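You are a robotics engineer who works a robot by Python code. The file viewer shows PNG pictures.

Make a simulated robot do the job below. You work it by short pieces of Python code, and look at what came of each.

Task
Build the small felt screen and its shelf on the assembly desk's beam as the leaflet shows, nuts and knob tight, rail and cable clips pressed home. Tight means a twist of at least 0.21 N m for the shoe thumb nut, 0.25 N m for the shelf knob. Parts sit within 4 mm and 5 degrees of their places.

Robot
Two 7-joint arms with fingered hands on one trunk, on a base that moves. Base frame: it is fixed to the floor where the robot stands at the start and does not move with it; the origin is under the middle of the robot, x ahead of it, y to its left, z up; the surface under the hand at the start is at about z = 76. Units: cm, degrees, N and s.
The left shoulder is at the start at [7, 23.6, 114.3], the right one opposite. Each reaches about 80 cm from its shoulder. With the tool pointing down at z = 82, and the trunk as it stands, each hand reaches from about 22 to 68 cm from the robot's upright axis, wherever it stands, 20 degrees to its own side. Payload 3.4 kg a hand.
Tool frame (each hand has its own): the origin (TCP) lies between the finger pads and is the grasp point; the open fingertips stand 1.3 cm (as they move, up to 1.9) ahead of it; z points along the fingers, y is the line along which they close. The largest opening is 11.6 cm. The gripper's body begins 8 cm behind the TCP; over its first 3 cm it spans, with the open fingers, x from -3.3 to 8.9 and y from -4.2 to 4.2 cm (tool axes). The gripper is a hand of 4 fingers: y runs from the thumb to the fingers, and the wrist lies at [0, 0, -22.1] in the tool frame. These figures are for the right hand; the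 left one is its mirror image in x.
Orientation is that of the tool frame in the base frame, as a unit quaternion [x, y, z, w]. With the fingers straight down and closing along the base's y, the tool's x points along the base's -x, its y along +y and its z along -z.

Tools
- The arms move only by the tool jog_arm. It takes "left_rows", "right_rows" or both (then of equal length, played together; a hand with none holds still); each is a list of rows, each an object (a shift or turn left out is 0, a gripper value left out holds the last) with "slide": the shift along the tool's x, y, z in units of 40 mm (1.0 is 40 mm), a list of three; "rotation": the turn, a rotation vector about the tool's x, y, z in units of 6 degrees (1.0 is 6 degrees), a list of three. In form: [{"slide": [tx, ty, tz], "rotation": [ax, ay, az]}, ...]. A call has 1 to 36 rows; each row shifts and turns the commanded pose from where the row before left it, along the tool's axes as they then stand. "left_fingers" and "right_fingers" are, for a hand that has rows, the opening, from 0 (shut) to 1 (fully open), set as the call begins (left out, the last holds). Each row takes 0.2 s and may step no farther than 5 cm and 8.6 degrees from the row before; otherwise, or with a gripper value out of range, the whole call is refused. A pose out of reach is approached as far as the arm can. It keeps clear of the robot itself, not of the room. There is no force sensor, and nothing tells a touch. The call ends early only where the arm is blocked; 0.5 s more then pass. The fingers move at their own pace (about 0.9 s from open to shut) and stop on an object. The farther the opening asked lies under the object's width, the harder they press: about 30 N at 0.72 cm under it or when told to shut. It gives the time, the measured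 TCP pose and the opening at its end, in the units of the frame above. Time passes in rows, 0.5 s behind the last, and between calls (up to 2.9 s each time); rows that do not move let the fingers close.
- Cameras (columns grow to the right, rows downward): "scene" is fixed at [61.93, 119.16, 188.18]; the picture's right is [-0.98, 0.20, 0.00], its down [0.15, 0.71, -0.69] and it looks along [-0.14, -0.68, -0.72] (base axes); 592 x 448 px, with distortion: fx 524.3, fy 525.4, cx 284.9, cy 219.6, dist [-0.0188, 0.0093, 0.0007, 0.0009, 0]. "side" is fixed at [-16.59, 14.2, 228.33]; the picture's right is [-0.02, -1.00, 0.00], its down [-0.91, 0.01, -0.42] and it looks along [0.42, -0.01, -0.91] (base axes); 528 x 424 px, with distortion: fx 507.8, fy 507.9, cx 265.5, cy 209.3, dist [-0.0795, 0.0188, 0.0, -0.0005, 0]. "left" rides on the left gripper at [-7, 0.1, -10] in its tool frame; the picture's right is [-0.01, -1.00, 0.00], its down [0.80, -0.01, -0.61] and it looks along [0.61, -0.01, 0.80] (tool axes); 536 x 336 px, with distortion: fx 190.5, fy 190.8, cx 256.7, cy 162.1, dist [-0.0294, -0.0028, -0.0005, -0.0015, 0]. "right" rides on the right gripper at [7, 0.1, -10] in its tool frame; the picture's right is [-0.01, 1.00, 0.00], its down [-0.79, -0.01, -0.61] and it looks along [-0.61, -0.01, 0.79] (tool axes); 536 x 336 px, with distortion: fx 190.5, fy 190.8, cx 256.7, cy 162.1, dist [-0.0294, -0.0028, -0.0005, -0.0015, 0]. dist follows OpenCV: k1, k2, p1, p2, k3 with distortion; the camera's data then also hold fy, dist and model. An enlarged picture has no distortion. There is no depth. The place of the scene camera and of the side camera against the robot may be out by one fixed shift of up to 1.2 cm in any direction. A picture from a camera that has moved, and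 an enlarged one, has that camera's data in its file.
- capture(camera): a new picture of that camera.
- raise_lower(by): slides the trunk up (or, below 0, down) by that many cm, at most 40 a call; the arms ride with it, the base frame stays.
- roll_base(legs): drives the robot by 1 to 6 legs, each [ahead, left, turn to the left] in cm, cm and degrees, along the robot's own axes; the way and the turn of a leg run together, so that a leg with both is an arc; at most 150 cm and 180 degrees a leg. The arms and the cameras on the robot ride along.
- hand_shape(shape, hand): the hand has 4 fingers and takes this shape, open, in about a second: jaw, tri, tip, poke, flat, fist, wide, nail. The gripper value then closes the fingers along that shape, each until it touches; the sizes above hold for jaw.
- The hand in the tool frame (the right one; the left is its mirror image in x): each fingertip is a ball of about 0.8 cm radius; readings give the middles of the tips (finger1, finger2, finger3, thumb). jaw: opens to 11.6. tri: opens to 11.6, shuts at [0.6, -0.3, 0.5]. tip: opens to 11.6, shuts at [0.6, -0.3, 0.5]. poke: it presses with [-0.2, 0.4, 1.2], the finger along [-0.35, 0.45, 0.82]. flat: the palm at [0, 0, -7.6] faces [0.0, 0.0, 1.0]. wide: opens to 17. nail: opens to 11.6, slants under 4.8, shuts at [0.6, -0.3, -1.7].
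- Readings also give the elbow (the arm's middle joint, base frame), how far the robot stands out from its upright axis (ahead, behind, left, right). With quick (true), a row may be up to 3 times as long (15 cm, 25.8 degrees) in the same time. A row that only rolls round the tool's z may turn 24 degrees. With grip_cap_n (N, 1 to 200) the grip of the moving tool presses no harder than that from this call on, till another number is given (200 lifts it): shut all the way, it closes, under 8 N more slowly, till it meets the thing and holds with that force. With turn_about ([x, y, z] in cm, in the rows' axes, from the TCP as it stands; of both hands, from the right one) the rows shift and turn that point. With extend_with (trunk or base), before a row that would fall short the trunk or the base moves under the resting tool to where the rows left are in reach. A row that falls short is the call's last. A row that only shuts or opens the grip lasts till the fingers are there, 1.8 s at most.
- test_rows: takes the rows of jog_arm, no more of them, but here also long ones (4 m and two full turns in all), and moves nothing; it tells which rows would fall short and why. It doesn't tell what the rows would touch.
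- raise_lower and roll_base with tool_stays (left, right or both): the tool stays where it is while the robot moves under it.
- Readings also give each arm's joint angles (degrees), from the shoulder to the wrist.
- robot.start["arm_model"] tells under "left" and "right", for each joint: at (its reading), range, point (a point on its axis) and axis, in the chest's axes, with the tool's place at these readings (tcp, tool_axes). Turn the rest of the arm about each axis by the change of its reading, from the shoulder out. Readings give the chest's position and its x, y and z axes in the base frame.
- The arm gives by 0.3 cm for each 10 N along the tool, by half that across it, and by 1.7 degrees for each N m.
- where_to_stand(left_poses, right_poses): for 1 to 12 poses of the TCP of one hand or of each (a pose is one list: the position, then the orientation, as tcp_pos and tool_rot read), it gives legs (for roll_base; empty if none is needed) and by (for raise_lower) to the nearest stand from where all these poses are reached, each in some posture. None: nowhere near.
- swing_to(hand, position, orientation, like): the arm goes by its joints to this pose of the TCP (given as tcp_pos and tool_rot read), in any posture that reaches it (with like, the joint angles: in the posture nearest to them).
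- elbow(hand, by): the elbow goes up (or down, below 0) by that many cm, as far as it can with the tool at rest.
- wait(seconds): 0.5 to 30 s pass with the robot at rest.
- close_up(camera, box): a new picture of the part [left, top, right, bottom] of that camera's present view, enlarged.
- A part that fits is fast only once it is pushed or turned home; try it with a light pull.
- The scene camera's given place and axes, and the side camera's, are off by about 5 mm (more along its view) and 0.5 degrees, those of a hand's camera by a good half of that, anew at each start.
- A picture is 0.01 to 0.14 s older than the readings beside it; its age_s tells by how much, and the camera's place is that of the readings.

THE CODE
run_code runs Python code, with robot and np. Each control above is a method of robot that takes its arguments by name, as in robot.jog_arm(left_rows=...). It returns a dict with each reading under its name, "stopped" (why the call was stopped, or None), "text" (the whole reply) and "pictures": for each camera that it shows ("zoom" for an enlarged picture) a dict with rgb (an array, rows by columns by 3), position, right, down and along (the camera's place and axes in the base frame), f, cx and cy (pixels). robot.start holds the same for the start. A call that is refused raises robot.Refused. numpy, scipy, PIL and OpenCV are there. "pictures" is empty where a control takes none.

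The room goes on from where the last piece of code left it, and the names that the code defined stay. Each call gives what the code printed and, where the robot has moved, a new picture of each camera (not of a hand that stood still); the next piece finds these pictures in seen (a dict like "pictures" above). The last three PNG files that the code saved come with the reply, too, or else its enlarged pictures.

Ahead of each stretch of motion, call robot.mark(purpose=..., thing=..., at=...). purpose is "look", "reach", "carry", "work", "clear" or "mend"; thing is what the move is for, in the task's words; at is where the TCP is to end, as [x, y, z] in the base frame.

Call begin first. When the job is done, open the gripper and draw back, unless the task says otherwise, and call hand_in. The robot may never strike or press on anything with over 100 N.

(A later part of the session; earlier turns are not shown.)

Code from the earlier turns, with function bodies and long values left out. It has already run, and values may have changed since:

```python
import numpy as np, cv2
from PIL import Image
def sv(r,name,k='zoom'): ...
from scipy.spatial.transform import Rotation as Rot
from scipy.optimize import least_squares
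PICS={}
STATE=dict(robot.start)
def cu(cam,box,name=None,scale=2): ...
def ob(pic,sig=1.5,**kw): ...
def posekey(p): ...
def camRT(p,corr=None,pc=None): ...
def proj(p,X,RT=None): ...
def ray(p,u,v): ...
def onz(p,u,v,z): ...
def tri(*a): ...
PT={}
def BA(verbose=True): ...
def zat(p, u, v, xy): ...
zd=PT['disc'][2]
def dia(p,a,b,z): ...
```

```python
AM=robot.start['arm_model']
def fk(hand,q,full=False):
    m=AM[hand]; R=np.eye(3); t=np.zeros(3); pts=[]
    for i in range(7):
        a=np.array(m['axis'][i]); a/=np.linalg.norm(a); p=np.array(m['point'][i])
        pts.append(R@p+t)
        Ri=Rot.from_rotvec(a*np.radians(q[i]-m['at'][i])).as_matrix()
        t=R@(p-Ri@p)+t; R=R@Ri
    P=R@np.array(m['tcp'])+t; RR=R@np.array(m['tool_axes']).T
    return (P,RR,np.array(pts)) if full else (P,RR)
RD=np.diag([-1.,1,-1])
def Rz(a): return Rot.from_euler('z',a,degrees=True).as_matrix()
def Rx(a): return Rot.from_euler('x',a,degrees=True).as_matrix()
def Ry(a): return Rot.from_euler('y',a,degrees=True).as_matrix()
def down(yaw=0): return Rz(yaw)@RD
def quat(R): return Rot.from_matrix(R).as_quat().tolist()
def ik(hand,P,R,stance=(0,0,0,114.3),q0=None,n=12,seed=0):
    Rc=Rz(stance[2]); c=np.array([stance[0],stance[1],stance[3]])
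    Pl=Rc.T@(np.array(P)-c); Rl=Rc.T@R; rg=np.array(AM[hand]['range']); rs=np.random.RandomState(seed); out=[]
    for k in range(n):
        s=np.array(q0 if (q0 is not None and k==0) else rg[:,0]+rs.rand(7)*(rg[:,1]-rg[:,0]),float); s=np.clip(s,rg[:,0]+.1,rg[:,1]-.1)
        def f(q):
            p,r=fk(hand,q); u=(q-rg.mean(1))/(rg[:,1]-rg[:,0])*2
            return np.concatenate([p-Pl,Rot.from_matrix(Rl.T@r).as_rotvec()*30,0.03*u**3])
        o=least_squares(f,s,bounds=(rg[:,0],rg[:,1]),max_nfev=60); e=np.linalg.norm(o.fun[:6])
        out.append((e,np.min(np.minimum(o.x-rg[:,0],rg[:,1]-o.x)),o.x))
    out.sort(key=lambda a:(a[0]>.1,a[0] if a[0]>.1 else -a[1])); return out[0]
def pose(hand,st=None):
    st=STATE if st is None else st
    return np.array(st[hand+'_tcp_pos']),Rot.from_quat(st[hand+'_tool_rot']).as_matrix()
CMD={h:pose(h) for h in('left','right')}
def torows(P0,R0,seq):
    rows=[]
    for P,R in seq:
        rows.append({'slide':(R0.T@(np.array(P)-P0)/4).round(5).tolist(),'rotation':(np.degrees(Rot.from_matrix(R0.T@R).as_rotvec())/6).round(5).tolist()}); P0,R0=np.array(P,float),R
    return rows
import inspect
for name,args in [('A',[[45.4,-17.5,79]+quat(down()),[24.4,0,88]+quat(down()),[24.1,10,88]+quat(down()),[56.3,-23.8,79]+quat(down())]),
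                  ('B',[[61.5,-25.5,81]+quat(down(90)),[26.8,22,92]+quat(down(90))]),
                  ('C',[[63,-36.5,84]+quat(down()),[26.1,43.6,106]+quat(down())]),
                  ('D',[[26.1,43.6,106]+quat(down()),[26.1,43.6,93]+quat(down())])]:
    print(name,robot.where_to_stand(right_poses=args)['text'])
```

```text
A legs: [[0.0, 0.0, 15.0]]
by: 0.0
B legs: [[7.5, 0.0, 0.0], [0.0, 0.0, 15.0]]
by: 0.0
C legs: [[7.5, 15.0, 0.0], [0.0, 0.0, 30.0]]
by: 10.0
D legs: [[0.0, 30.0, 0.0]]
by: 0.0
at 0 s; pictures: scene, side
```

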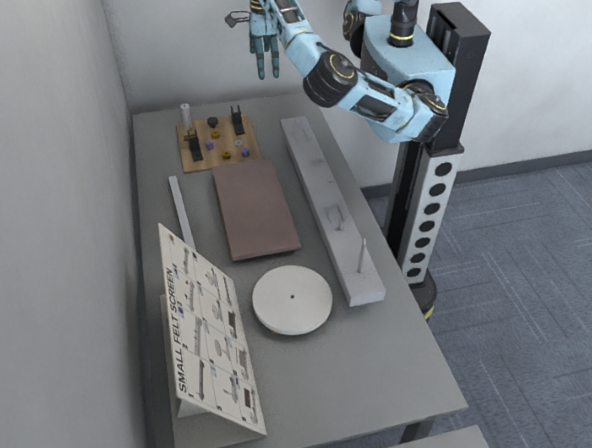

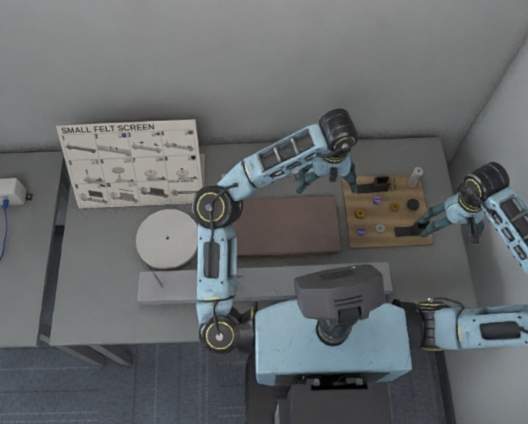

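```python
T={'clip1':(45.4,-17.5,79),'clip2':(56.3,-23.8,79),'pin1':(24.4,0,88),'pin2':(24.1,10,88),'sh1':(45.5,-36.5,81),'sh2':(61.6,-25.5,81),'shR':(27.7,-12.5,91),'shL':(27,22.3,91),'nutR':(27.9,-18.5,88),'nutL':(26.7,28.3,88),'post':(63,-36.5,84),'knob':(54,-35.3,79.5),'rod':(26.1,43.6,101)}
for st in [(0,0,0,114.3),(0,10,0,114.3),(0,15,0,114.3),(0,5,15,114.3),(0,8,20,114.3),(0,10,15,120)]:
    print(st)
    for k,P in T.items():
        e,m,q=ik('right',P,down(),st,q0=[20,60,10,90,-30,80,60],n=2)
        print('   ',k,'err %.2f margin %.0f'%(e,m),q.round(0))
```

```text
(0, 0, 0, 114.3)
    clip1 err 0.00 margin 26 [  55.   43.  -71.  101. -115.   89.  143.]
    clip2 err 0.00 margin 39 [ 77.  36. -93.  67. -96.  76. 122.]
    pin1 err 5.54 margin 0 [  34.   19.  -63.  131. -132.  115.  172.]
    pin2 err 5.90 margin 0 [  36.   -5.  -69.  108. -141.  115.  172.]
    sh1 err 0.00 margin 31 [  49.   67.  -60.   98. -106.   84.  117.]
    sh2 err 0.00 margin 35 [ 77.  24. -88.  42. -95.  80. 108.]
    shR err 0.98 margin 0 [-37. 147.  41. 143. -69.  50. 172.]
    shL err 5.38 margin 0 [  45.  -23.  -66.   86. -141.  115.  172.]
    nutR err 1.10 margin 0 [-34. 147.  24. 144. -75.  41. 166.]
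    nutL err 8.69 margin 0 [  50.  -23.  -73.   79. -134.  101.  172.]
    post err 0.24 margin 9 [  79.   18.  -68.   11. -110.   83.   82.]
    knob err 0.00 margin 39 [ 75.  51. -90.  71. -95.  76. 111.]
    rod err 19.69 margin 0 [122. -23. -99.  72. -50.  60. 172.]
(0, 10, 0, 114.3)
    clip1 err 0.00 margin 28 [  48.   57.  -62.  102. -113.   87.  130.]
    clip2 err 0.00 margin 39 [ 75.  44. -91.  63. -94.  76. 109.]
    pin1 err 2.71 margin 0 [  33.   39.  -55.  144. -121.  115.  172.]
    pin2 err 5.66 margin 0 [  34.   19.  -63.  131. -132.  115.  172.]
    sh1 err 0.00 margin 31 [  40.   71.  -47.   85. -104.   84.   99.]
    sh2 err 0.00 margin 28 [  71.   26.  -64.   30. -113.   84.   91.]
    shR err 1.99 margin 0 [-18. 147.  11. 144. -59.  41. 144.]
    shL err 5.58 margin 0 [  48.  -12.  -67.   96. -132.  115.  172.]
    nutR err 1.08 margin 0 [-14. 137.  -8. 144. -75.  41. 139.]
    nutL err 2.54 margin 0 [  41.  -23.  -68.   85. -145.  115.  172.]
    post err 2.68 margin 9 [  76.   26.  -35.   11. -140.   83.   71.]
    knob err 0.00 margin 30 [  56.   50.  -55.   57. -112.   85.   91.]
    rod err 11.78 margin 0 [ 129.  -23. -102.   74.  -42.   64.  172.]
(0, 15, 0, 114.3)
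    clip1 err 0.00 margin 28 [  41.   61.  -53.   99. -112.   87.  122.]
    clip2 err 0.00 margin 32 [  63.   45.  -67.   57. -108.   83.   99.]
    pin1 err 2.81 margin 0 [  37.   45.  -53.  144. -114.  115.  172.]
    pin2 err 4.48 margin 0 [  32.   30.  -59.  140. -128.  115.  172.]
    sh1 err 0.00 margin 32 [  41.   71.  -47.   76. -103.   83.   90.]
    sh2 err 0.40 margin 9 [  74.   22.  -52.   11. -124.   81.   77.]
    shR err 1.70 margin 0 [ -9. 143.  -5. 144. -61.  42. 131.]
    shL err 6.27 margin 0 [  47.    1.  -65.  109. -127.  115.  172.]
    nutR err 0.00 margin 1 [ 24. 112. -41. 143. -90.  65. 131.]
    nutL err 4.02 margin 0 [  42.  -14.  -68.   95. -140.  115.  172.]
    post err 4.34 margin 9 [  77.   31.  -51.   11. -124.   80.   68.]
    knob err 0.00 margin 31 [  60.   48.  -53.   43. -113.   84.   80.]
    rod err 7.95 margin 0 [ 134.  -23. -104.   77.  -37.   66.  172.]
(0, 5, 15, 114.3)
    clip1 err 0.00 margin 28 [  20.   73.  -38.  116. -112.   83.  141.]
    clip2 err 0.00 margin 27 [  33.   61.  -37.   86. -114.   88.  118.]
    pin1 err 7.12 margin 0 [-34. 147.  32. 144. -60.  43. 172.]
    pin2 err 8.00 margin 0 [  15.   21.  -53.  137. -149.  115.  172.]
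    sh1 err 0.00 margin 40 [  6. 107. -41. 103. -79.  54. 108.]
    sh2 err 0.00 margin 24 [  47.   54.  -41.   68. -116.   91.  108.]
    shR err 6.40 margin 0 [-16. 147.   5. 144. -54.  42. 150.]
    shL err 0.00 margin 19 [  97.   -1.  -97.  102.  -84.   81. -153.]
    nutR err 5.99 margin 0 [-13. 147. -21. 144. -57.  30. 130.]
    nutL err 0.00 margin 10 [  91.  -13.  -98.   85.  -88.   82. -158.]
    post err 0.00 margin 35 [ 85.  12. 101.  48.  87.  80.  45.]
    knob err 0.00 margin 34 [  18.   74.  -25.   82. -104.   81.  104.]
    rod err 8.51 margin 0 [ 107.  -23.  -90.   64.  -74.   81. -167.]
(0, 8, 20, 114.3)
    clip1 err 0.00 margin 25 [  -7.   95.  -22.  119. -100.   63.  141.]
    clip2 err 0.00 margin 35 [  19.   74.  -30.   88. -105.   80.  116.]
    pin1 err 7.77 margin 0 [-32. 147.  24. 144. -60.  42. 172.]
    pin2 err 9.73 margin 0 [-33. 147.  33. 144. -54.  40. 172.]
    sh1 err 0.00 margin 31 [ 94.   8. 113. 101.  90.  66.   2.]
    sh2 err 0.00 margin 27 [  35.   64.  -32.   71. -111.   88.  105.]
    shR err 8.11 margin 0 [ -4. 147. -21. 144. -48.  41. 129.]
    shL err 0.00 margin 24 [ 101.   10. -100.  114.  -83.   78. -148.]
    nutR err 6.30 margin 0 [ -1. 147. -47. 144. -52.  28. 110.]
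    nutL err 0.00 margin 21 [  93.   -1.  -99.   98.  -89.   80. -151.]
    post err 0.00 margin 35 [ 84.  22. 101.  47.  88.  80.  40.]
    knob err 0.00 margin 49 [  6.  92. -31.  80. -84.  66.  99.]
    rod err 3.94 margin 0 [ 106.  -23.  -90.   61.  -74.   87. -166.]
(0, 10, 15, 120)
    clip1 err 0.00 margin 35 [  10.   75.  -36.  109. -113.   71.  133.]
    clip2 err 0.00 margin 36 [  29.   61.  -38.   75. -113.   79.  109.]
    pin1 err 3.89 margin 0 [   7.   42.  -44.  144. -140.  115.  172.]
    pin2 err 3.47 margin 0 [   7.   28.  -53.  140. -154.  115.  172.]
    sh1 err 0.00 margin 48 [ -2.  99. -40.  90. -78.  49.  97.]
    sh2 err 0.00 margin 36 [  48.   55.  -52.   55. -110.   79.   99.]
    shR err 5.58 margin 0 [-24. 147. -16. 144. -71.  24. 147.]
    shL err 5.45 margin 0 [  26.    3.  -58.  112. -152.  115.  172.]
    nutR err 3.12 margin 0 [-13. 134. -40. 144. -96.  24. 148.]
    nutL err 2.23 margin 0 [  26.  -12.  -60.   95. -161.  115.  172.]
    post err 0.16 margin 9 [ 71.  34.  83.  11. 111.  78.  58.]
    knob err 0.00 margin 41 [  20.   70.  -31.   66. -104.   74.   92.]
    rod err 4.42 margin 0 [  96.  -23.  -90.   67.  -84.   85. -165.]
at 0 s; pictures: none, as the robot has not moved
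```

```python
Pr,Rr=pose('right')
for n,a,b in [('f2tip',(478,92),(190,555)),('f2dip',(556,133),(228,528)),('f2pip',(692,225),(283,484)),('f1tip',(413,153),(208,672)),('f1dip',(476,198),(250,647)),('f1pip',(585,287),(310,604)),('f1base',(818,425),(440,555))]:
    print(n,Rr.T@(tri(('l0_hand',*a),('s0_hand',*b))-Pr))
for st in [(0,0,0,114.3),(0,0,0,120),(0,10,0,114.3),(0,15,0,118),(0,8,10,118)]:
    print(st)
    for k,P in T.items():
        e,m,q=ik('right',P,down(90),st,q0=[70,50,-80,100,-90,80,60],n=1)
        print('   ',k,'err %.2f margin %.0f'%(e,m),q.round(0))
```

```text
f2tip [-1.58  6.88  0.04]
f2dip [-1.71  6.2  -1.72]
f2pip [-1.72  5.52 -4.75]
f1tip [2.01 6.86 0.12]
f1dip [ 2.    6.17 -1.73]
f1pip [ 2.    5.42 -4.75]
f1base [ 2.02  2.95 -8.26]
(0, 0, 0, 114.3)
    clip1 err 0.00 margin 39 [  76.   45.  -97.  101. -103.   76.   58.]
    clip2 err 0.00 margin 39 [ 77.  36. -94.  67. -95.  76.  32.]
    pin1 err 0.00 margin 14 [  93.   17. -100.  130.  -94.   81.  114.]
    pin2 err 0.00 margin 19 [ 91.  -4. -98. 110. -92.  82. 114.]
    sh1 err 0.00 margin 38 [ 69.  70. -84.  98. -99.  77.  29.]
    sh2 err 0.00 margin 37 [ 79.  24. -92.  42. -91.  78.  18.]
    shR err 0.00 margin 0 [  99.   50. -102.  144.  -90.   83.   93.]
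    shL err 1.75 margin 0 [ 87. -23. -90.  79. -93.  89. 102.]
    nutR err 1.09 margin 0 [  49.   62.  -60.  144. -106.  100.   75.]
    nutL err 6.55 margin 0 [  78.  -23.  -90.   78. -103.   85.  101.]
    post err 0.25 margin 9 [ 81.  19. -82.  11. -96.  82.  -8.]
    knob err 0.00 margin 39 [ 75.  51. -90.  71. -95.  76.  21.]
    rod err 18.93 margin 0 [111. -23. -90.  76. -71.  66.  99.]
(0, 0, 0, 120)
    clip1 err 0.00 margin 43 [  68.   42.  -95.   95. -109.   72.   56.]
    clip2 err 0.00 margin 44 [ 70.  32. -92.  59. -99.  71.  29.]
    pin1 err 0.00 margin 17 [  80.   17. -103.  127. -108.   83.  112.]
    pin2 err 0.00 margin 18 [  83.   -5. -104.  107. -101.   80.  114.]
    sh1 err 0.00 margin 44 [  61.   66.  -83.   92. -103.   71.   28.]
    sh2 err 0.00 margin 26 [ 73.  17. -89.  28. -94.  73.  12.]
    shR err 0.00 margin 3 [  85.   50. -102.  141. -105.   83.   93.]
    shL err 1.67 margin 0 [  71.  -23.  -90.   77. -109.   91.  100.]
    nutR err 0.00 margin 1 [  69.   66.  -94.  143. -114.   83.   79.]
    nutL err 6.45 margin 0 [  63.  -23.  -90.   75. -117.   86.   97.]
    post err 1.12 margin 9 [ 76.  19. -87.  11. -91.  75.  -7.]
    knob err 0.00 margin 45 [ 68.  47. -88.  64. -98.  70.  18.]
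    rod err 19.02 margin 0 [ 95. -23. -90.  77. -87.  69. 101.]
(0, 10, 0, 114.3)
    clip1 err 0.00 margin 39 [  71.   60.  -90.  101. -103.   76.   43.]
    clip2 err 0.00 margin 40 [ 75.  44. -91.  63. -94.  75.  19.]
    pin1 err 0.71 margin 0 [  65.   42.  -81.  144. -106.  101.   99.]
    pin2 err 0.00 margin 13 [  96.   16. -102.  131.  -93.   78.  114.]
    sh1 err 0.00 margin 39 [ 65.  75. -79.  85. -95.  76.  11.]
    sh2 err 0.00 margin 28 [ 78.  28. -89.  30. -91.  79.   2.]
    shR err 1.99 margin 0 [ 48.  73. -51. 144. -96. 100.  67.]
    shL err 0.00 margin 16 [ 96.  -7. -96. 101. -86.  83. 108.]
    nutR err 1.08 margin 0 [ 27.  93. -39. 144. -96.  81.  53.]
    nutL err 0.00 margin 3 [ 90. -20. -97.  85. -89.  83. 105.]
    post err 2.68 margin 9 [ 81.  28. -82.  11. -95.  80. -17.]
    knob err 0.00 margin 39 [ 73.  54. -87.  57. -92.  76.   3.]
    rod err 10.77 margin 0 [113. -23. -90.  76. -68.  74.  99.]
(0, 15, 0, 118)
    clip1 err 0.00 margin 43 [  63.   63.  -86.   95. -105.   72.   35.]
    clip2 err 0.00 margin 43 [ 70.  43. -88.  51. -94.  72.   8.]
    pin1 err 1.94 margin 0 [  43.   52.  -68.  144. -118.  102.   83.]
    pin2 err 0.00 margin 7 [  85.   28. -104.  137. -105.   82.  111.]
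    sh1 err 0.00 margin 44 [ 60.  72. -78.  72. -94.  71.  -0.]
    sh2 err 1.08 margin 9 [ 74.  23. -85.  11. -91.  74. -12.]
    shR err 1.29 margin 0 [ 28.  89. -41. 144. -99.  83.  55.]
    shL err 0.00 margin 25 [  94.    2. -101.  112.  -90.   78.  109.]
    nutR err 0.00 margin 3 [  46.  102.  -68.  141. -102.   70.   43.]
    nutL err 0.00 margin 13 [  86.  -10. -101.   97.  -96.   80.  108.]
    post err 4.84 margin 9 [ 77.  32. -85.  11. -91.  73. -21.]
    knob err 0.00 margin 33 [ 69.  47. -84.  35. -90.  73. -12.]
    rod err 6.82 margin 0 [104. -23. -90.  78. -77.  80. 101.]
(0, 8, 10, 118)
    clip1 err 0.00 margin 36 [  55.   71.  -80.  108. -108.   71.   48.]
    clip2 err 0.00 margin 44 [ 65.  60. -85.  74. -98.  71.  25.]
    pin1 err 1.98 margin 0 [  47.   45.  -75.  144. -119.  104.  102.]
    pin2 err 0.00 margin 11 [  84.   22. -103.  133. -104.   82.  123.]
    sh1 err 0.00 margin 50 [ 25.  89. -51.  93. -92.  65.  14.]
    sh2 err 0.00 margin 41 [ 71.  50. -87.  53. -93.  74.  13.]
    shR err 4.66 margin 0 [  31.   82.  -45.  144. -100.   90.   69.]
    shL err 0.00 margin 22 [  94.   -1. -101.  104.  -89.   78.  115.]
    nutR err 3.31 margin 0 [  2. 114. -33. 144. -96.  54.  57.]
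    nutL err 0.00 margin 10 [  84.  -13. -100.   87.  -95.   81.  111.]
    post err 0.13 margin 9 [ 75.  38. -82.  11. -90.  78. -18.]
    knob err 0.00 margin 45 [ 59.  70. -78.  68. -93.  70.   8.]
    rod err 8.22 margin 0 [101. -23. -90.  70. -80.  80. 103.]
at 0 s; pictures: none, as the robot has not moved
```

```python
from scipy.spatial.transform import Slerp
def densify(P0,R0,wps,blend=4.0):
    Ps=[np.array(P0,float)]+[np.array(w[0],float) for w in wps]; Rs=[R0]+[w[1] for w in wps]
    n=len(Ps)-1
    L=[max(np.linalg.norm(Ps[i+1]-Ps[i]),np.degrees(Rot.from_matrix(Rs[i].T@Rs[i+1]).magnitude())*0.5,1e-6) for i in range(n)]
    S=np.concatenate([[0],np.cumsum(L)]); sl=Slerp(S,Rot.from_matrix(np.array(Rs)))
    s=np.linspace(0,S[-1],600); P=np.stack([np.interp(s,S,[p[k] for p in Ps]) for k in range(3)],1); R=sl(np.clip(s,0,S[-1]))
    for i in range(1,n):
        b=min(blend,L[i-1]*.5,L[i]*.5); m=np.abs(s-S[i])<b
        A=Ps[i]+(Ps[i-1]-Ps[i])*b/L[i-1]; B=Ps[i]+(Ps[i+1]-Ps[i])*b/L[i]; t=((s[m]-S[i]+b)/(2*b))[:,None]
        P[m]=(1-t)**2*A+2*t*(1-t)*Ps[i]+t**2*B
    return P,R
def plan(hand,wps,v=4.0,w=7.5,blend=4.0,n=None,start=None,ramp=2.0):
    P0,R0=CMD[hand] if start is None else start
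    P,R=densify(P0,R0,wps,blend)
    d=np.maximum(np.linalg.norm(np.diff(P,axis=0),axis=1)/v,np.degrees((R[:-1].inv()*R[1:]).magnitude())/w)+1e-9
    c=np.concatenate([[0],np.cumsum(d)]); N=max(int(np.ceil(c[-1]+ramp)),1) if n is None else n
    r=min(ramp,N/2); t=np.linspace(0,N,N*50+1); vel=np.minimum(1,np.minimum(t,N-t)/r+1e-6) if r>0 else np.ones_like(t); u=np.cumsum(vel); u=(u-u[0])/(u[-1]-u[0])*c[-1]
    cs=u[50::50]; sl=Slerp(c,R)
    return [(np.array([np.interp(x,c,P[:,k]) for k in range(3)]),sl(min(x,c[-1])).as_matrix()) for x in cs]
LOG=[]
def upd(r):
    STATE.update({k:v for k,v in r.items() if k!='pictures'}); LOG.append({k:v for k,v in r.items() if k!='pictures'}); return r
def show(hand):
    P,R=pose(hand); Pc,Rc=CMD[hand]
    print(hand,'t',STATE['time_s'],'P',P,'err',P-Pc,'rot err(base)',np.degrees(Rot.from_matrix(R@Rc.T).as_rotvec()),'w',STATE[hand+'_width'],'stopped',STATE['stopped'])
    print('   q',STATE[hand+'_joint angles'],'elbow',STATE[hand+'_elbow'],'chest',STATE['chest position']); print('   tips',STATE[hand+'_fingertips'])
def mkargs(seqs):
    N=max(len(s) for s in seqs.values()); kw={}
    for h,s in seqs.items():
        s=list(s)+[s[-1]]*(N-len(s)); kw[h+'_rows']=torows(*CMD[h],s)
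    return kw
def test(**seqs):
    r=robot.test_rows(**mkargs(seqs)); print(r['text']); return r
def run(lf=None,rf=None,cap=None,quiet=False,extra={},**seqs):
    kw=mkargs(seqs)
    if lf is not None: kw['left_fingers']=float(lf)
    if rf is not None: kw['right_fingers']=float(rf)
    if cap is not None: kw['grip_cap_n']=cap
    r=upd(robot.jog_arm(**kw,**extra))
    for h,s in seqs.items():
        CMD[h]=(np.array(s[-1][0],float),s[-1][1])
        if r['stopped']: CMD[h]=pose(h)
        if not quiet or r['stopped']: show(h)
    if r['stopped']: print(r['text'])
    return r
def hold(hand,n=1): return [CMD[hand]]*n
def yawof(a,b): d=np.array(b)-np.array(a); return np.degrees(np.arctan2(-d[0],d[1]))  # turn of a line from the base y axis
print('clip1 slot',yawof(onz('s0_tray',301,630,78.95),onz('s0_tray',240,617,78.95)),yawof(onz('l0_tray',265,335,78.95),onz('l0_tray',199,313,78.95)),yawof(onz('r0_tray',728,187,78.95),onz('r0_tray',780,197,78.95)))
print('clip2 slot',yawof(onz('s0_tray',441,345,78.9),onz('s0_tray',381,347,78.9)))
print('beam',yawof(PT['studR'],PT['rodb']),yawof(PT['pin1'],PT['pin2']))
sr=plan('right',[((44,-19.5,96),down(65)),((45.44,-17.48,86),down(78))])
sl=plan('left',[((40,28,104),down(0))])
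print(len(sr),len(sl)); r=test(right=sr,left=sl)
```

```text
clip1 slot -14.084935549498297 -13.961246919148007 -11.657853765136988
clip2 slot 1.2819089634143315
beam 1.6180718946544248 1.652370519584192
14 11
every row is in reach
left fingertips at the last pose, as now bent (base frame): [[41.7, 34.8, 103.5], [37.9, 34.8, 103.5], [37.9, 21.6, 103.5], [41.7, 21.6, 103.5]]
right fingertips at the last pose, as now bent (base frame): [[38.5, -18.0, 85.7], [39.3, -14.2, 85.7], [52.2, -17.0, 85.7], [51.4, -20.7, 85.7]]
at 0 s; pictures: scene, side
```

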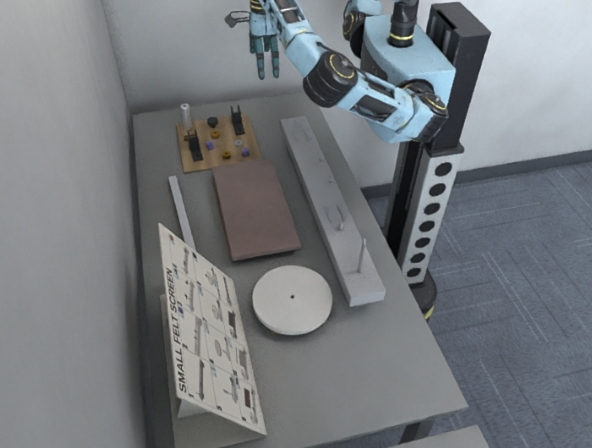

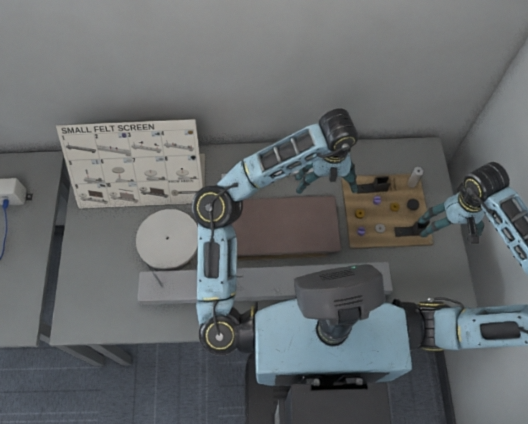

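```python
robot.mark(purpose='reach',thing='cable clip',at=[45.4,-17.5,78.5])
r=upd(robot.hand_shape(shape='tri',hand='right')); print(r['right_fingertips'],r['right_width'])
sr=plan('right',[((44,-19.5,96),down(63)),((45.44,-17.48,85),down(76.5))])
sl=plan('left',[((40,28,104),down(0))])
r=run(right=sr,left=sl,rf=0.36)
print(r['text'])
```

```text
[[1.92, 6.59, 0.52], [-1.89, 6.65, 0.56], [-1.9, -6.52, 0.51], [1.86, -6.58, 0.5]] 11.59
right t 5.0 P [ 45.43 -17.44  85.29] err [-0.01  0.04  0.29] rot err(base) [-0.43 -0.19  0.01] w 4.11 stopped None
   q [-60.3, 147.0, 40.8, 106.4, -71.7, 54.8, 70.4] elbow [28.93, -36.92, 124.35] chest [0.27, 0.04, 114.32]
   tips [[1.88, 2.88, 0.46], [-1.94, 2.94, 0.5], [-1.85, -2.89, 0.5], [1.91, -2.82, 0.5]]
left t 5.0 P [ 39.86  28.05 103.88] err [-0.14  0.05 -0.12] rot err(base) [-0.    0.11  0.  ] w 11.61 stopped None
   q [114.3, 70.1, -94.8, 117.4, -74.2, 102.1, -41.3] elbow [17.95, 48.38, 118.72] chest [0.27, 0.04, 114.32]
   tips [[-1.88, 6.59, 0.55], [1.87, 6.6, 0.47], [1.92, -6.6, 0.44], [-1.81, -6.57, 0.54]]
time_s: 5.0
left_tcp_pos: [39.86, 28.05, 103.88]
left_tool_rot: [0.0, 1.0, 0.0, -0.001]
left_width: 11.61
left_shape: jaw
left_fingertips: [[-1.88, 6.59, 0.55], [1.87, 6.6, 0.47], [1.92, -6.6, 0.44], [-1.81, -6.57, 0.54]]
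left_joint angles: [114.3, 70.1, -94.8, 117.4, -74.2, 102.1, -41.3]
left_elbow: [17.95, 48.38, 118.72]
right_tcp_pos: [45.43, -17.44, 85.29]
right_tool_rot: [-0.619, 0.785, -0.004, -0.001]
right_width: 4.11
right_shape: tri
right_fingertips: [[1.88, 2.88, 0.46], [-1.94, 2.94, 0.5], [-1.85, -2.89, 0.5], [1.91, -2.82, 0.5]]
right_joint angles: [-60.3, 147.0, 40.8, 106.4, -71.7, 54.8, 70.4]
right_elbow: [28.93, -36.92, 124.35]
left joints allow a turn about the tool's z of: [130.0, -210.0]
right joints allow a turn about the tool's z of: [100.0, -240.0]
trunk travel left (down, up): [-65.0, 29.0]
robot x, y, heading: [0.06, -0.18, -0.2]
stands out: [52.1, 26.3, 55.0, 44.4]
chest position: [0.27, 0.04, 114.32]
chest axes: [[1.0, 0.0, -0.0025], [0.0, 1.0, -0.0005], [0.0025, 0.0005, 1.0]]
at 5 s; pictures: scene, right, left, side
```

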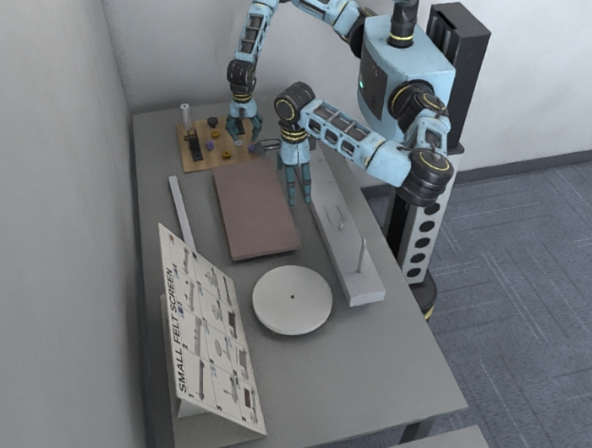

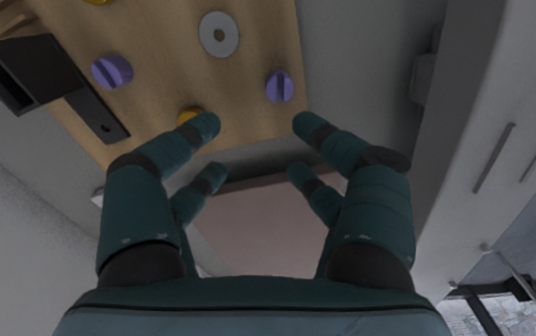

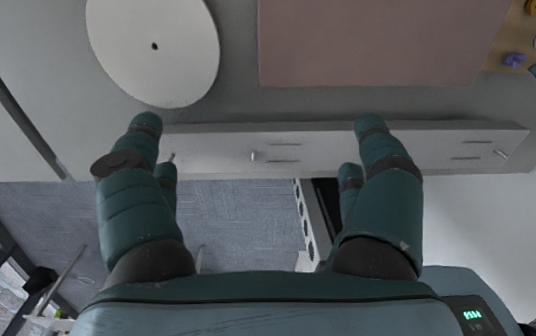

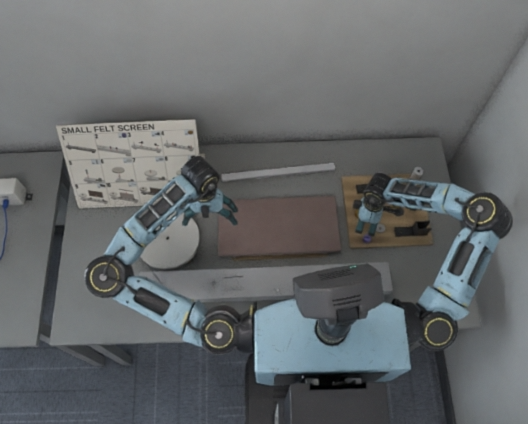

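```python
p=cu('right',[170,0,350,150],'r1_a')
p=cu('right',[60,0,260,150],'r1_b')
p=cu('left',[230,115,400,190],'l1_beam')
s=plan('right',[((45.9,-15.6,78.6),down(76.5)),((45,-15,88),down(80)),((24.4,1.9,92),down(91.6)),((24.4,1.9,87),down(91.6))])
r=test(right=s)
```

```text
right hand would fall short: row 2, 8, 9, 10, 11, 12 (row 2: joint 1, 2 at its end (1 is at the shoulder); short by 1.6 cm and 0.0 degrees; another posture of the arm reaches the last pose; with extend_with the robot looks for a place from which the rows are in reach)
right fingertips at the last pose, as now bent (base frame): [[21.5, 0.0, 86.6], [21.4, 3.8, 86.5], [27.2, 3.9, 86.6], [27.3, 0.1, 86.6]]
at 5 s; pictures: scene, side, r1_a.png, r1_b.png, l1_beam.png
```

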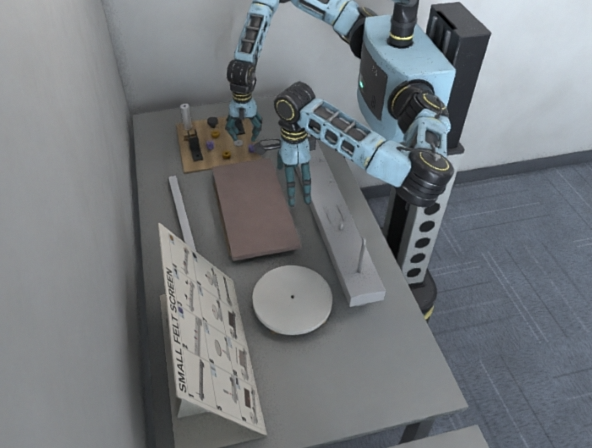

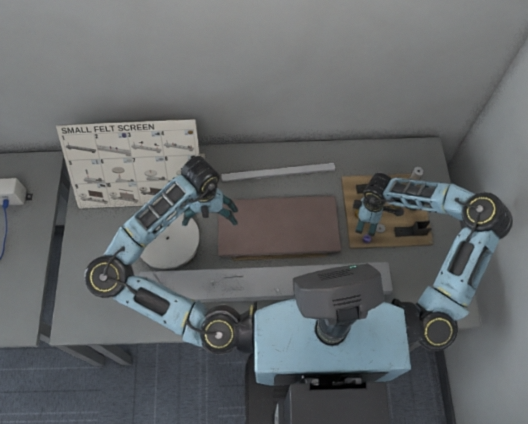

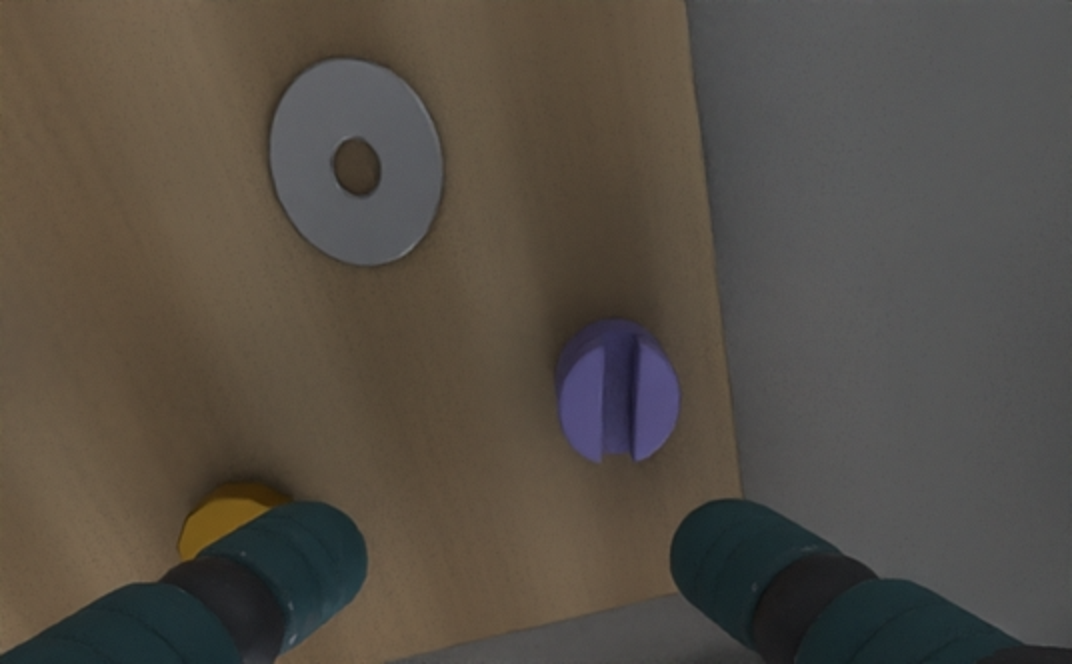

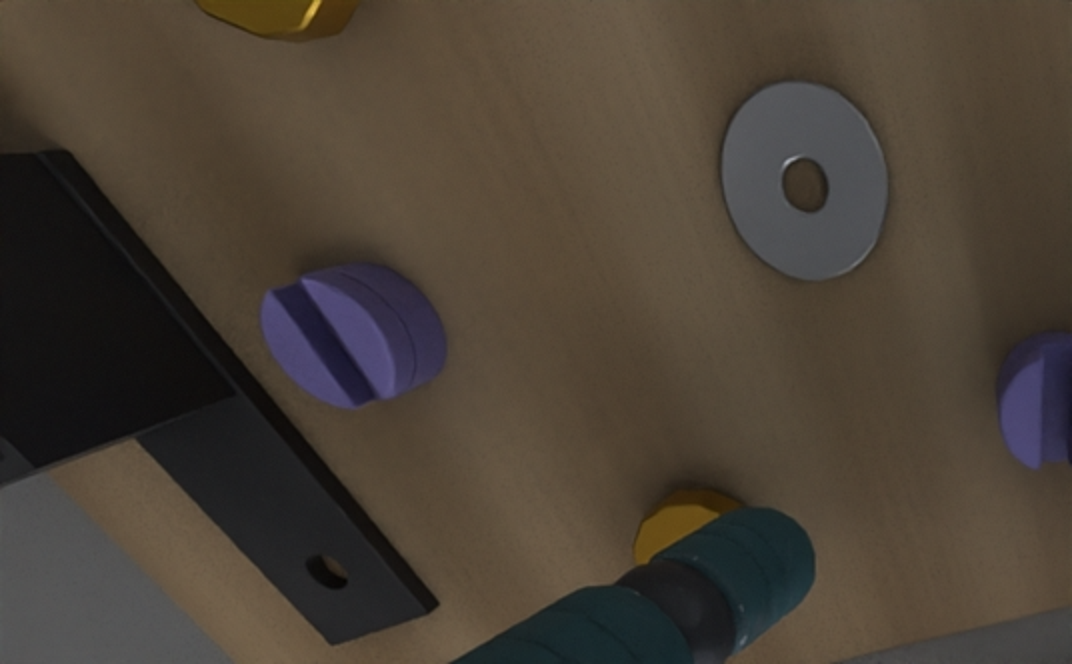

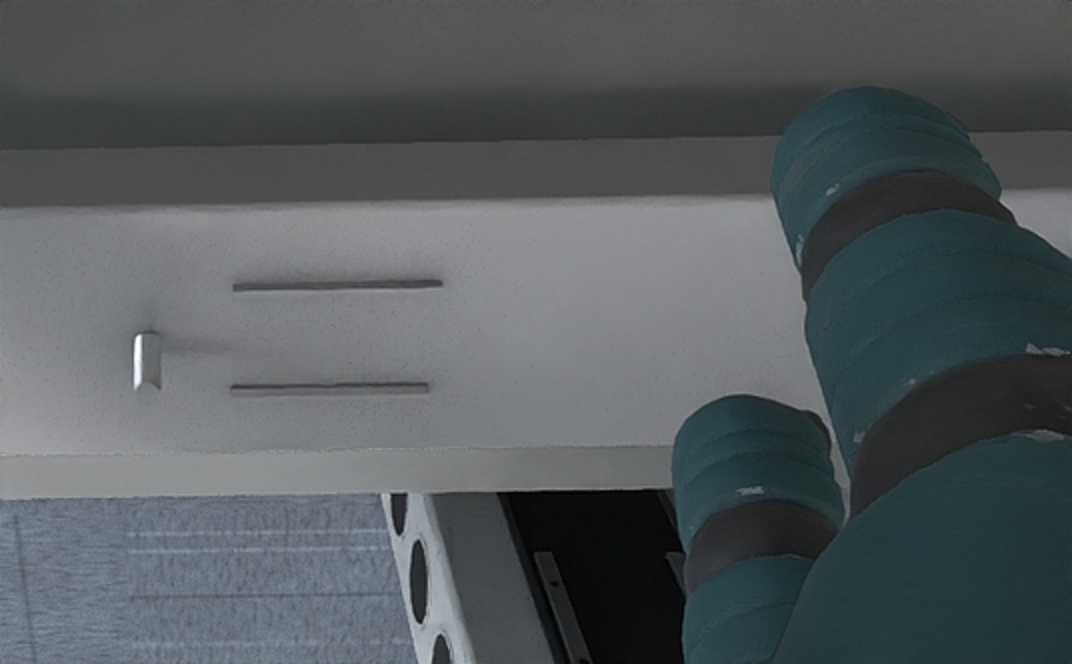

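```python
print('washer',onz('r1_a',357,167,77.15),PT['washer'])
print('washer',onz('r1_b',805,184,77.15))
print('clip1',onz('r1_a',619,399,78.95))
print('clip2',onz('r1_b',331,342,78.95))
print('sh2',onz('r1_b',327,571,77.47),PT['sh2'])
for a in [('c0_tray',894,598),('s0_tray',270,624),('r0_tray',757,193),('l0_tray',228,335)]: print(onz(*a,78.95))
print(PICS['r1_a']['position'],PICS['r1_a']['right'],PICS['r1_a']['along'])
```

```text
washer [ 47.   -24.03  77.15] [ 46.75 -23.94  77.25]
washer [ 47.   -24.05  77.15]
clip1 [ 43.09 -19.32  78.95]
clip2 [ 56.43 -23.89  78.95]
sh2 [ 61.45 -19.37  77.47] [ 61.15 -19.28  77.56]
[ 45.38 -17.52  78.95]
[ 45.49 -17.47  78.95]
[ 45.47 -17.57  78.95]
[ 45.42 -17.38  78.95]
[ 43.68 -24.17  95.28] [-0.97  0.24 -0.  ] [ 0.15  0.58 -0.8 ]
at 5 s; pictures: none, as the robot has not moved
```

```python
p=cu('side',[335,160,445,255],'s1_tray')
p=cu('scene',[170,98,268,176],'c1_tray')
p=cu('right',[240,50,320,120],'r1_c')
```

```text
at 5 s; pictures: s1_tray.png, c1_tray.png, r1_c.png
```

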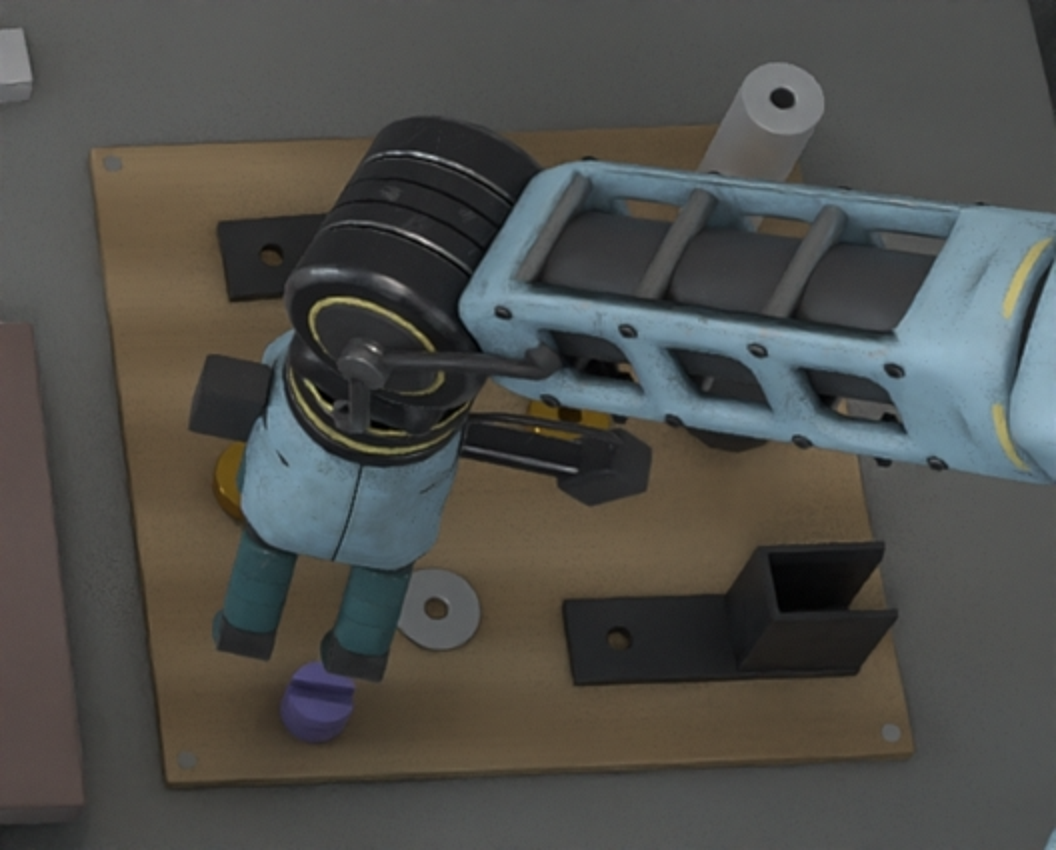

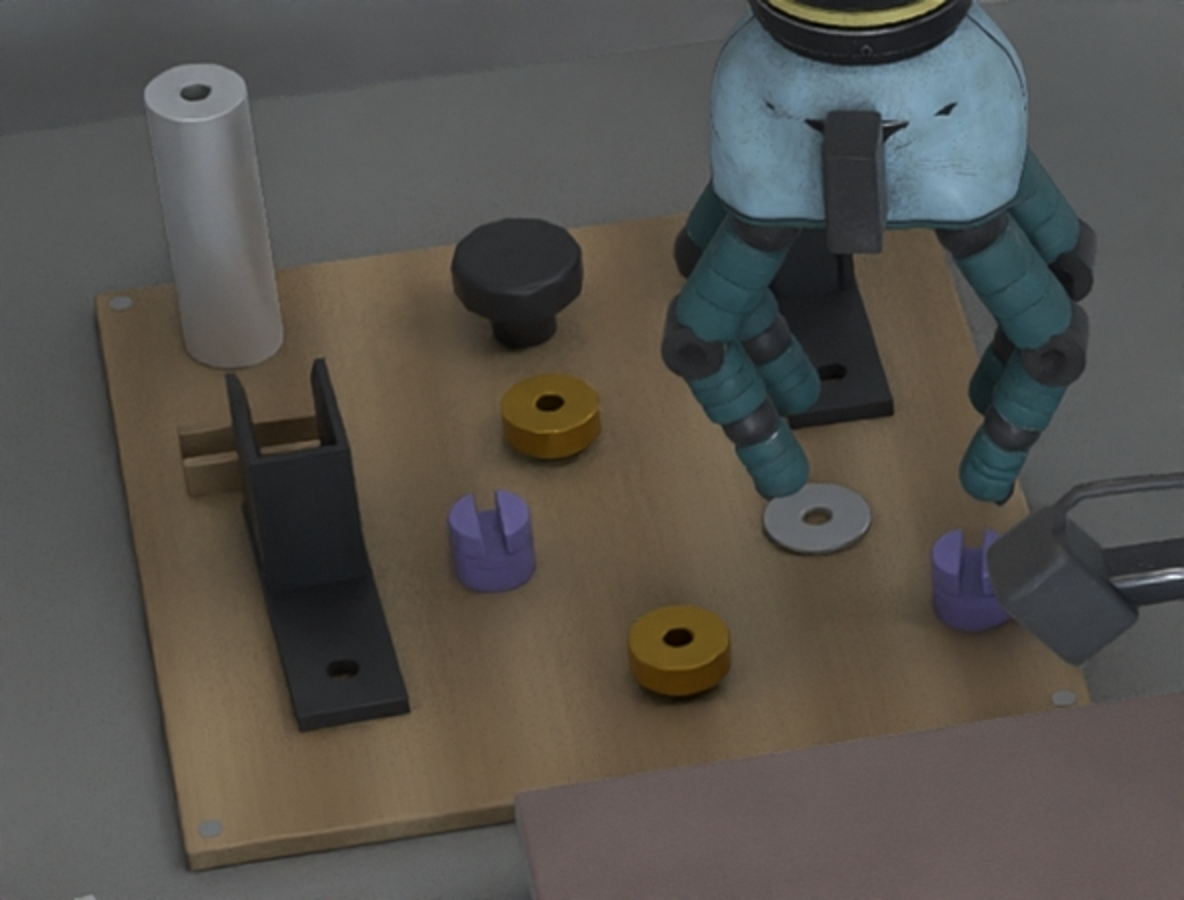

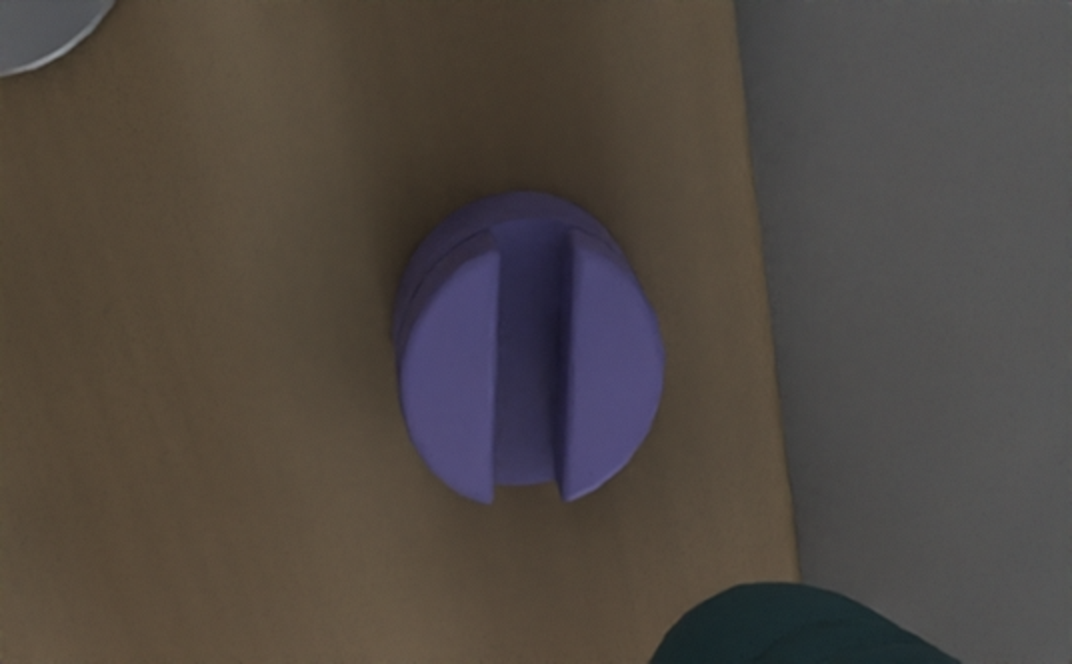

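```python
ob('r1_a',1.5,washer=(357,167)); ob('r1_b',2,sh2=(327,571))
ob('l1_beam',2,studL=(147,388)); ob('c0_beamL',2,studL=(525,247))
ob('r1_c',3,clip1=(532,370)); ob('s1_tray',2,clip1=(321,689)); ob('c1_tray',3,clip1=(973,553))
ob('r1_b',2.5,clip2=(331,342)); ob('c0_tray',2,clip2=(489,514)); ob('s0_tray',2,clip2=(411,350)); ob('r0_tray',2,clip2=(591,401))
BA(['washer','clip1','clip2','studL','studR','pin1','pin2','sh2'])
def circ(c,r,R=np.eye(3),n=48):
    a=np.linspace(0,2*np.pi,n+1); return np.array(c)+r*(np.outer(np.cos(a),R[:,0])+np.outer(np.sin(a),R[:,1]))
def sphere(pn,c,r):
    R,pos=camRT(pn); d=np.array(c)-pos; D=np.linalg.norm(d); d/=D; a=np.cross(d,R[:,1]); a/=np.linalg.norm(a); b=np.cross(d,a)
    return circ(np.array(c)-d*r*r/D,r*np.sqrt(1-r*r/D/D),np.array([a,b,d]).T)
def overlay(pn,curves,name=None,gain=1.0):
    p=PICS[pn]; s=p['scale']; im=cv2.resize(p['rgb'],None,fx=s,fy=s,interpolation=cv2.INTER_CUBIC)
    im=np.clip(im.astype(float)*gain,0,255).astype(np.uint8).copy()
    cols=[(255,60,60),(60,255,60),(255,255,0),(0,255,255),(255,0,255),(255,160,0)]
    for i,c in enumerate(curves):
        uv=proj(p,np.atleast_2d(c))
        if len(uv)==1: cv2.drawMarker(im,tuple(int(round(x)) for x in uv[0]),cols[i%6],cv2.MARKER_CROSS,12,1)
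        else: cv2.polylines(im,[np.round(uv*16).astype(np.int32)],False,cols[i%6],1,cv2.LINE_AA,4)
    Image.fromarray(im).save((name or 'ov_'+pn)+'.png')
def tipsW(hand):
    P,R=pose(hand); return P+np.array(STATE[hand+'_fingertips'])@R.T
p=cu('right',[170,95,350,205],'r1_f')
overlay('r1_f',[sphere('r1_f',t,.8) for t in tipsW('right')],gain=1.6)
overlay('r1_c',[circ(PT['clip1'],1.2),circ(PT['clip1']-[0,0,2.0],1.2)],gain=1.5)
overlay('c1_tray',[sphere('c1_tray',t,.8) for t in tipsW('right')],gain=1.2)
print('slot',yawof(onz('r1_c',499,252,79),onz('r1_c',493,500,79)),yawof(onz('r1_c',578,250,79),onz('r1_c',567,500,79)))
```

```text
scene [-0.01 -0.52 -0.16 -0.2   0.5  -0.15] sd [0.44 0.43 0.51 0.15 0.15 0.15]
side [ 0.15  0.16  0.4   0.02 -0.08 -0.12] sd [0.5  0.46 0.43 0.17 0.18 0.14]
left [-0.2  -0.11 -0.14  0.05  0.05  0.11] sd [0.13 0.18 0.19 0.17 0.15 0.15]
right [-0.01  0.1   0.15 -0.06  0.05 -0.18] sd [0.13 0.15 0.18 0.16 0.15 0.16]
clip1 [ 43.05 -19.06  78.88] sd [0.11 0.11 0.26]
clip2 [ 56.51 -23.69  78.83] sd [0.15 0.12 0.26]
pin1 [24.52  0.06 86.02] sd [0.09 0.11 0.25]
pin2 [24.22 10.02 86.04] sd [0.1  0.13 0.24]
sh2 [ 61.33 -19.19  77.53] sd [0.16 0.12 0.26]
studL [26.65 28.75 87.61] sd [0.16 0.15 0.32]
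studR [ 28.05 -18.45  87.6 ] sd [0.08 0.1  0.25]
washer [ 46.93 -23.84  77.23] sd [0.12 0.1  0.27]
rms 0.7628905301315727 []
slot -11.851555567115597 -11.53209159688385
at 5 s; pictures: ov_r1_f.png, ov_r1_c.png, ov_c1_tray.png
```

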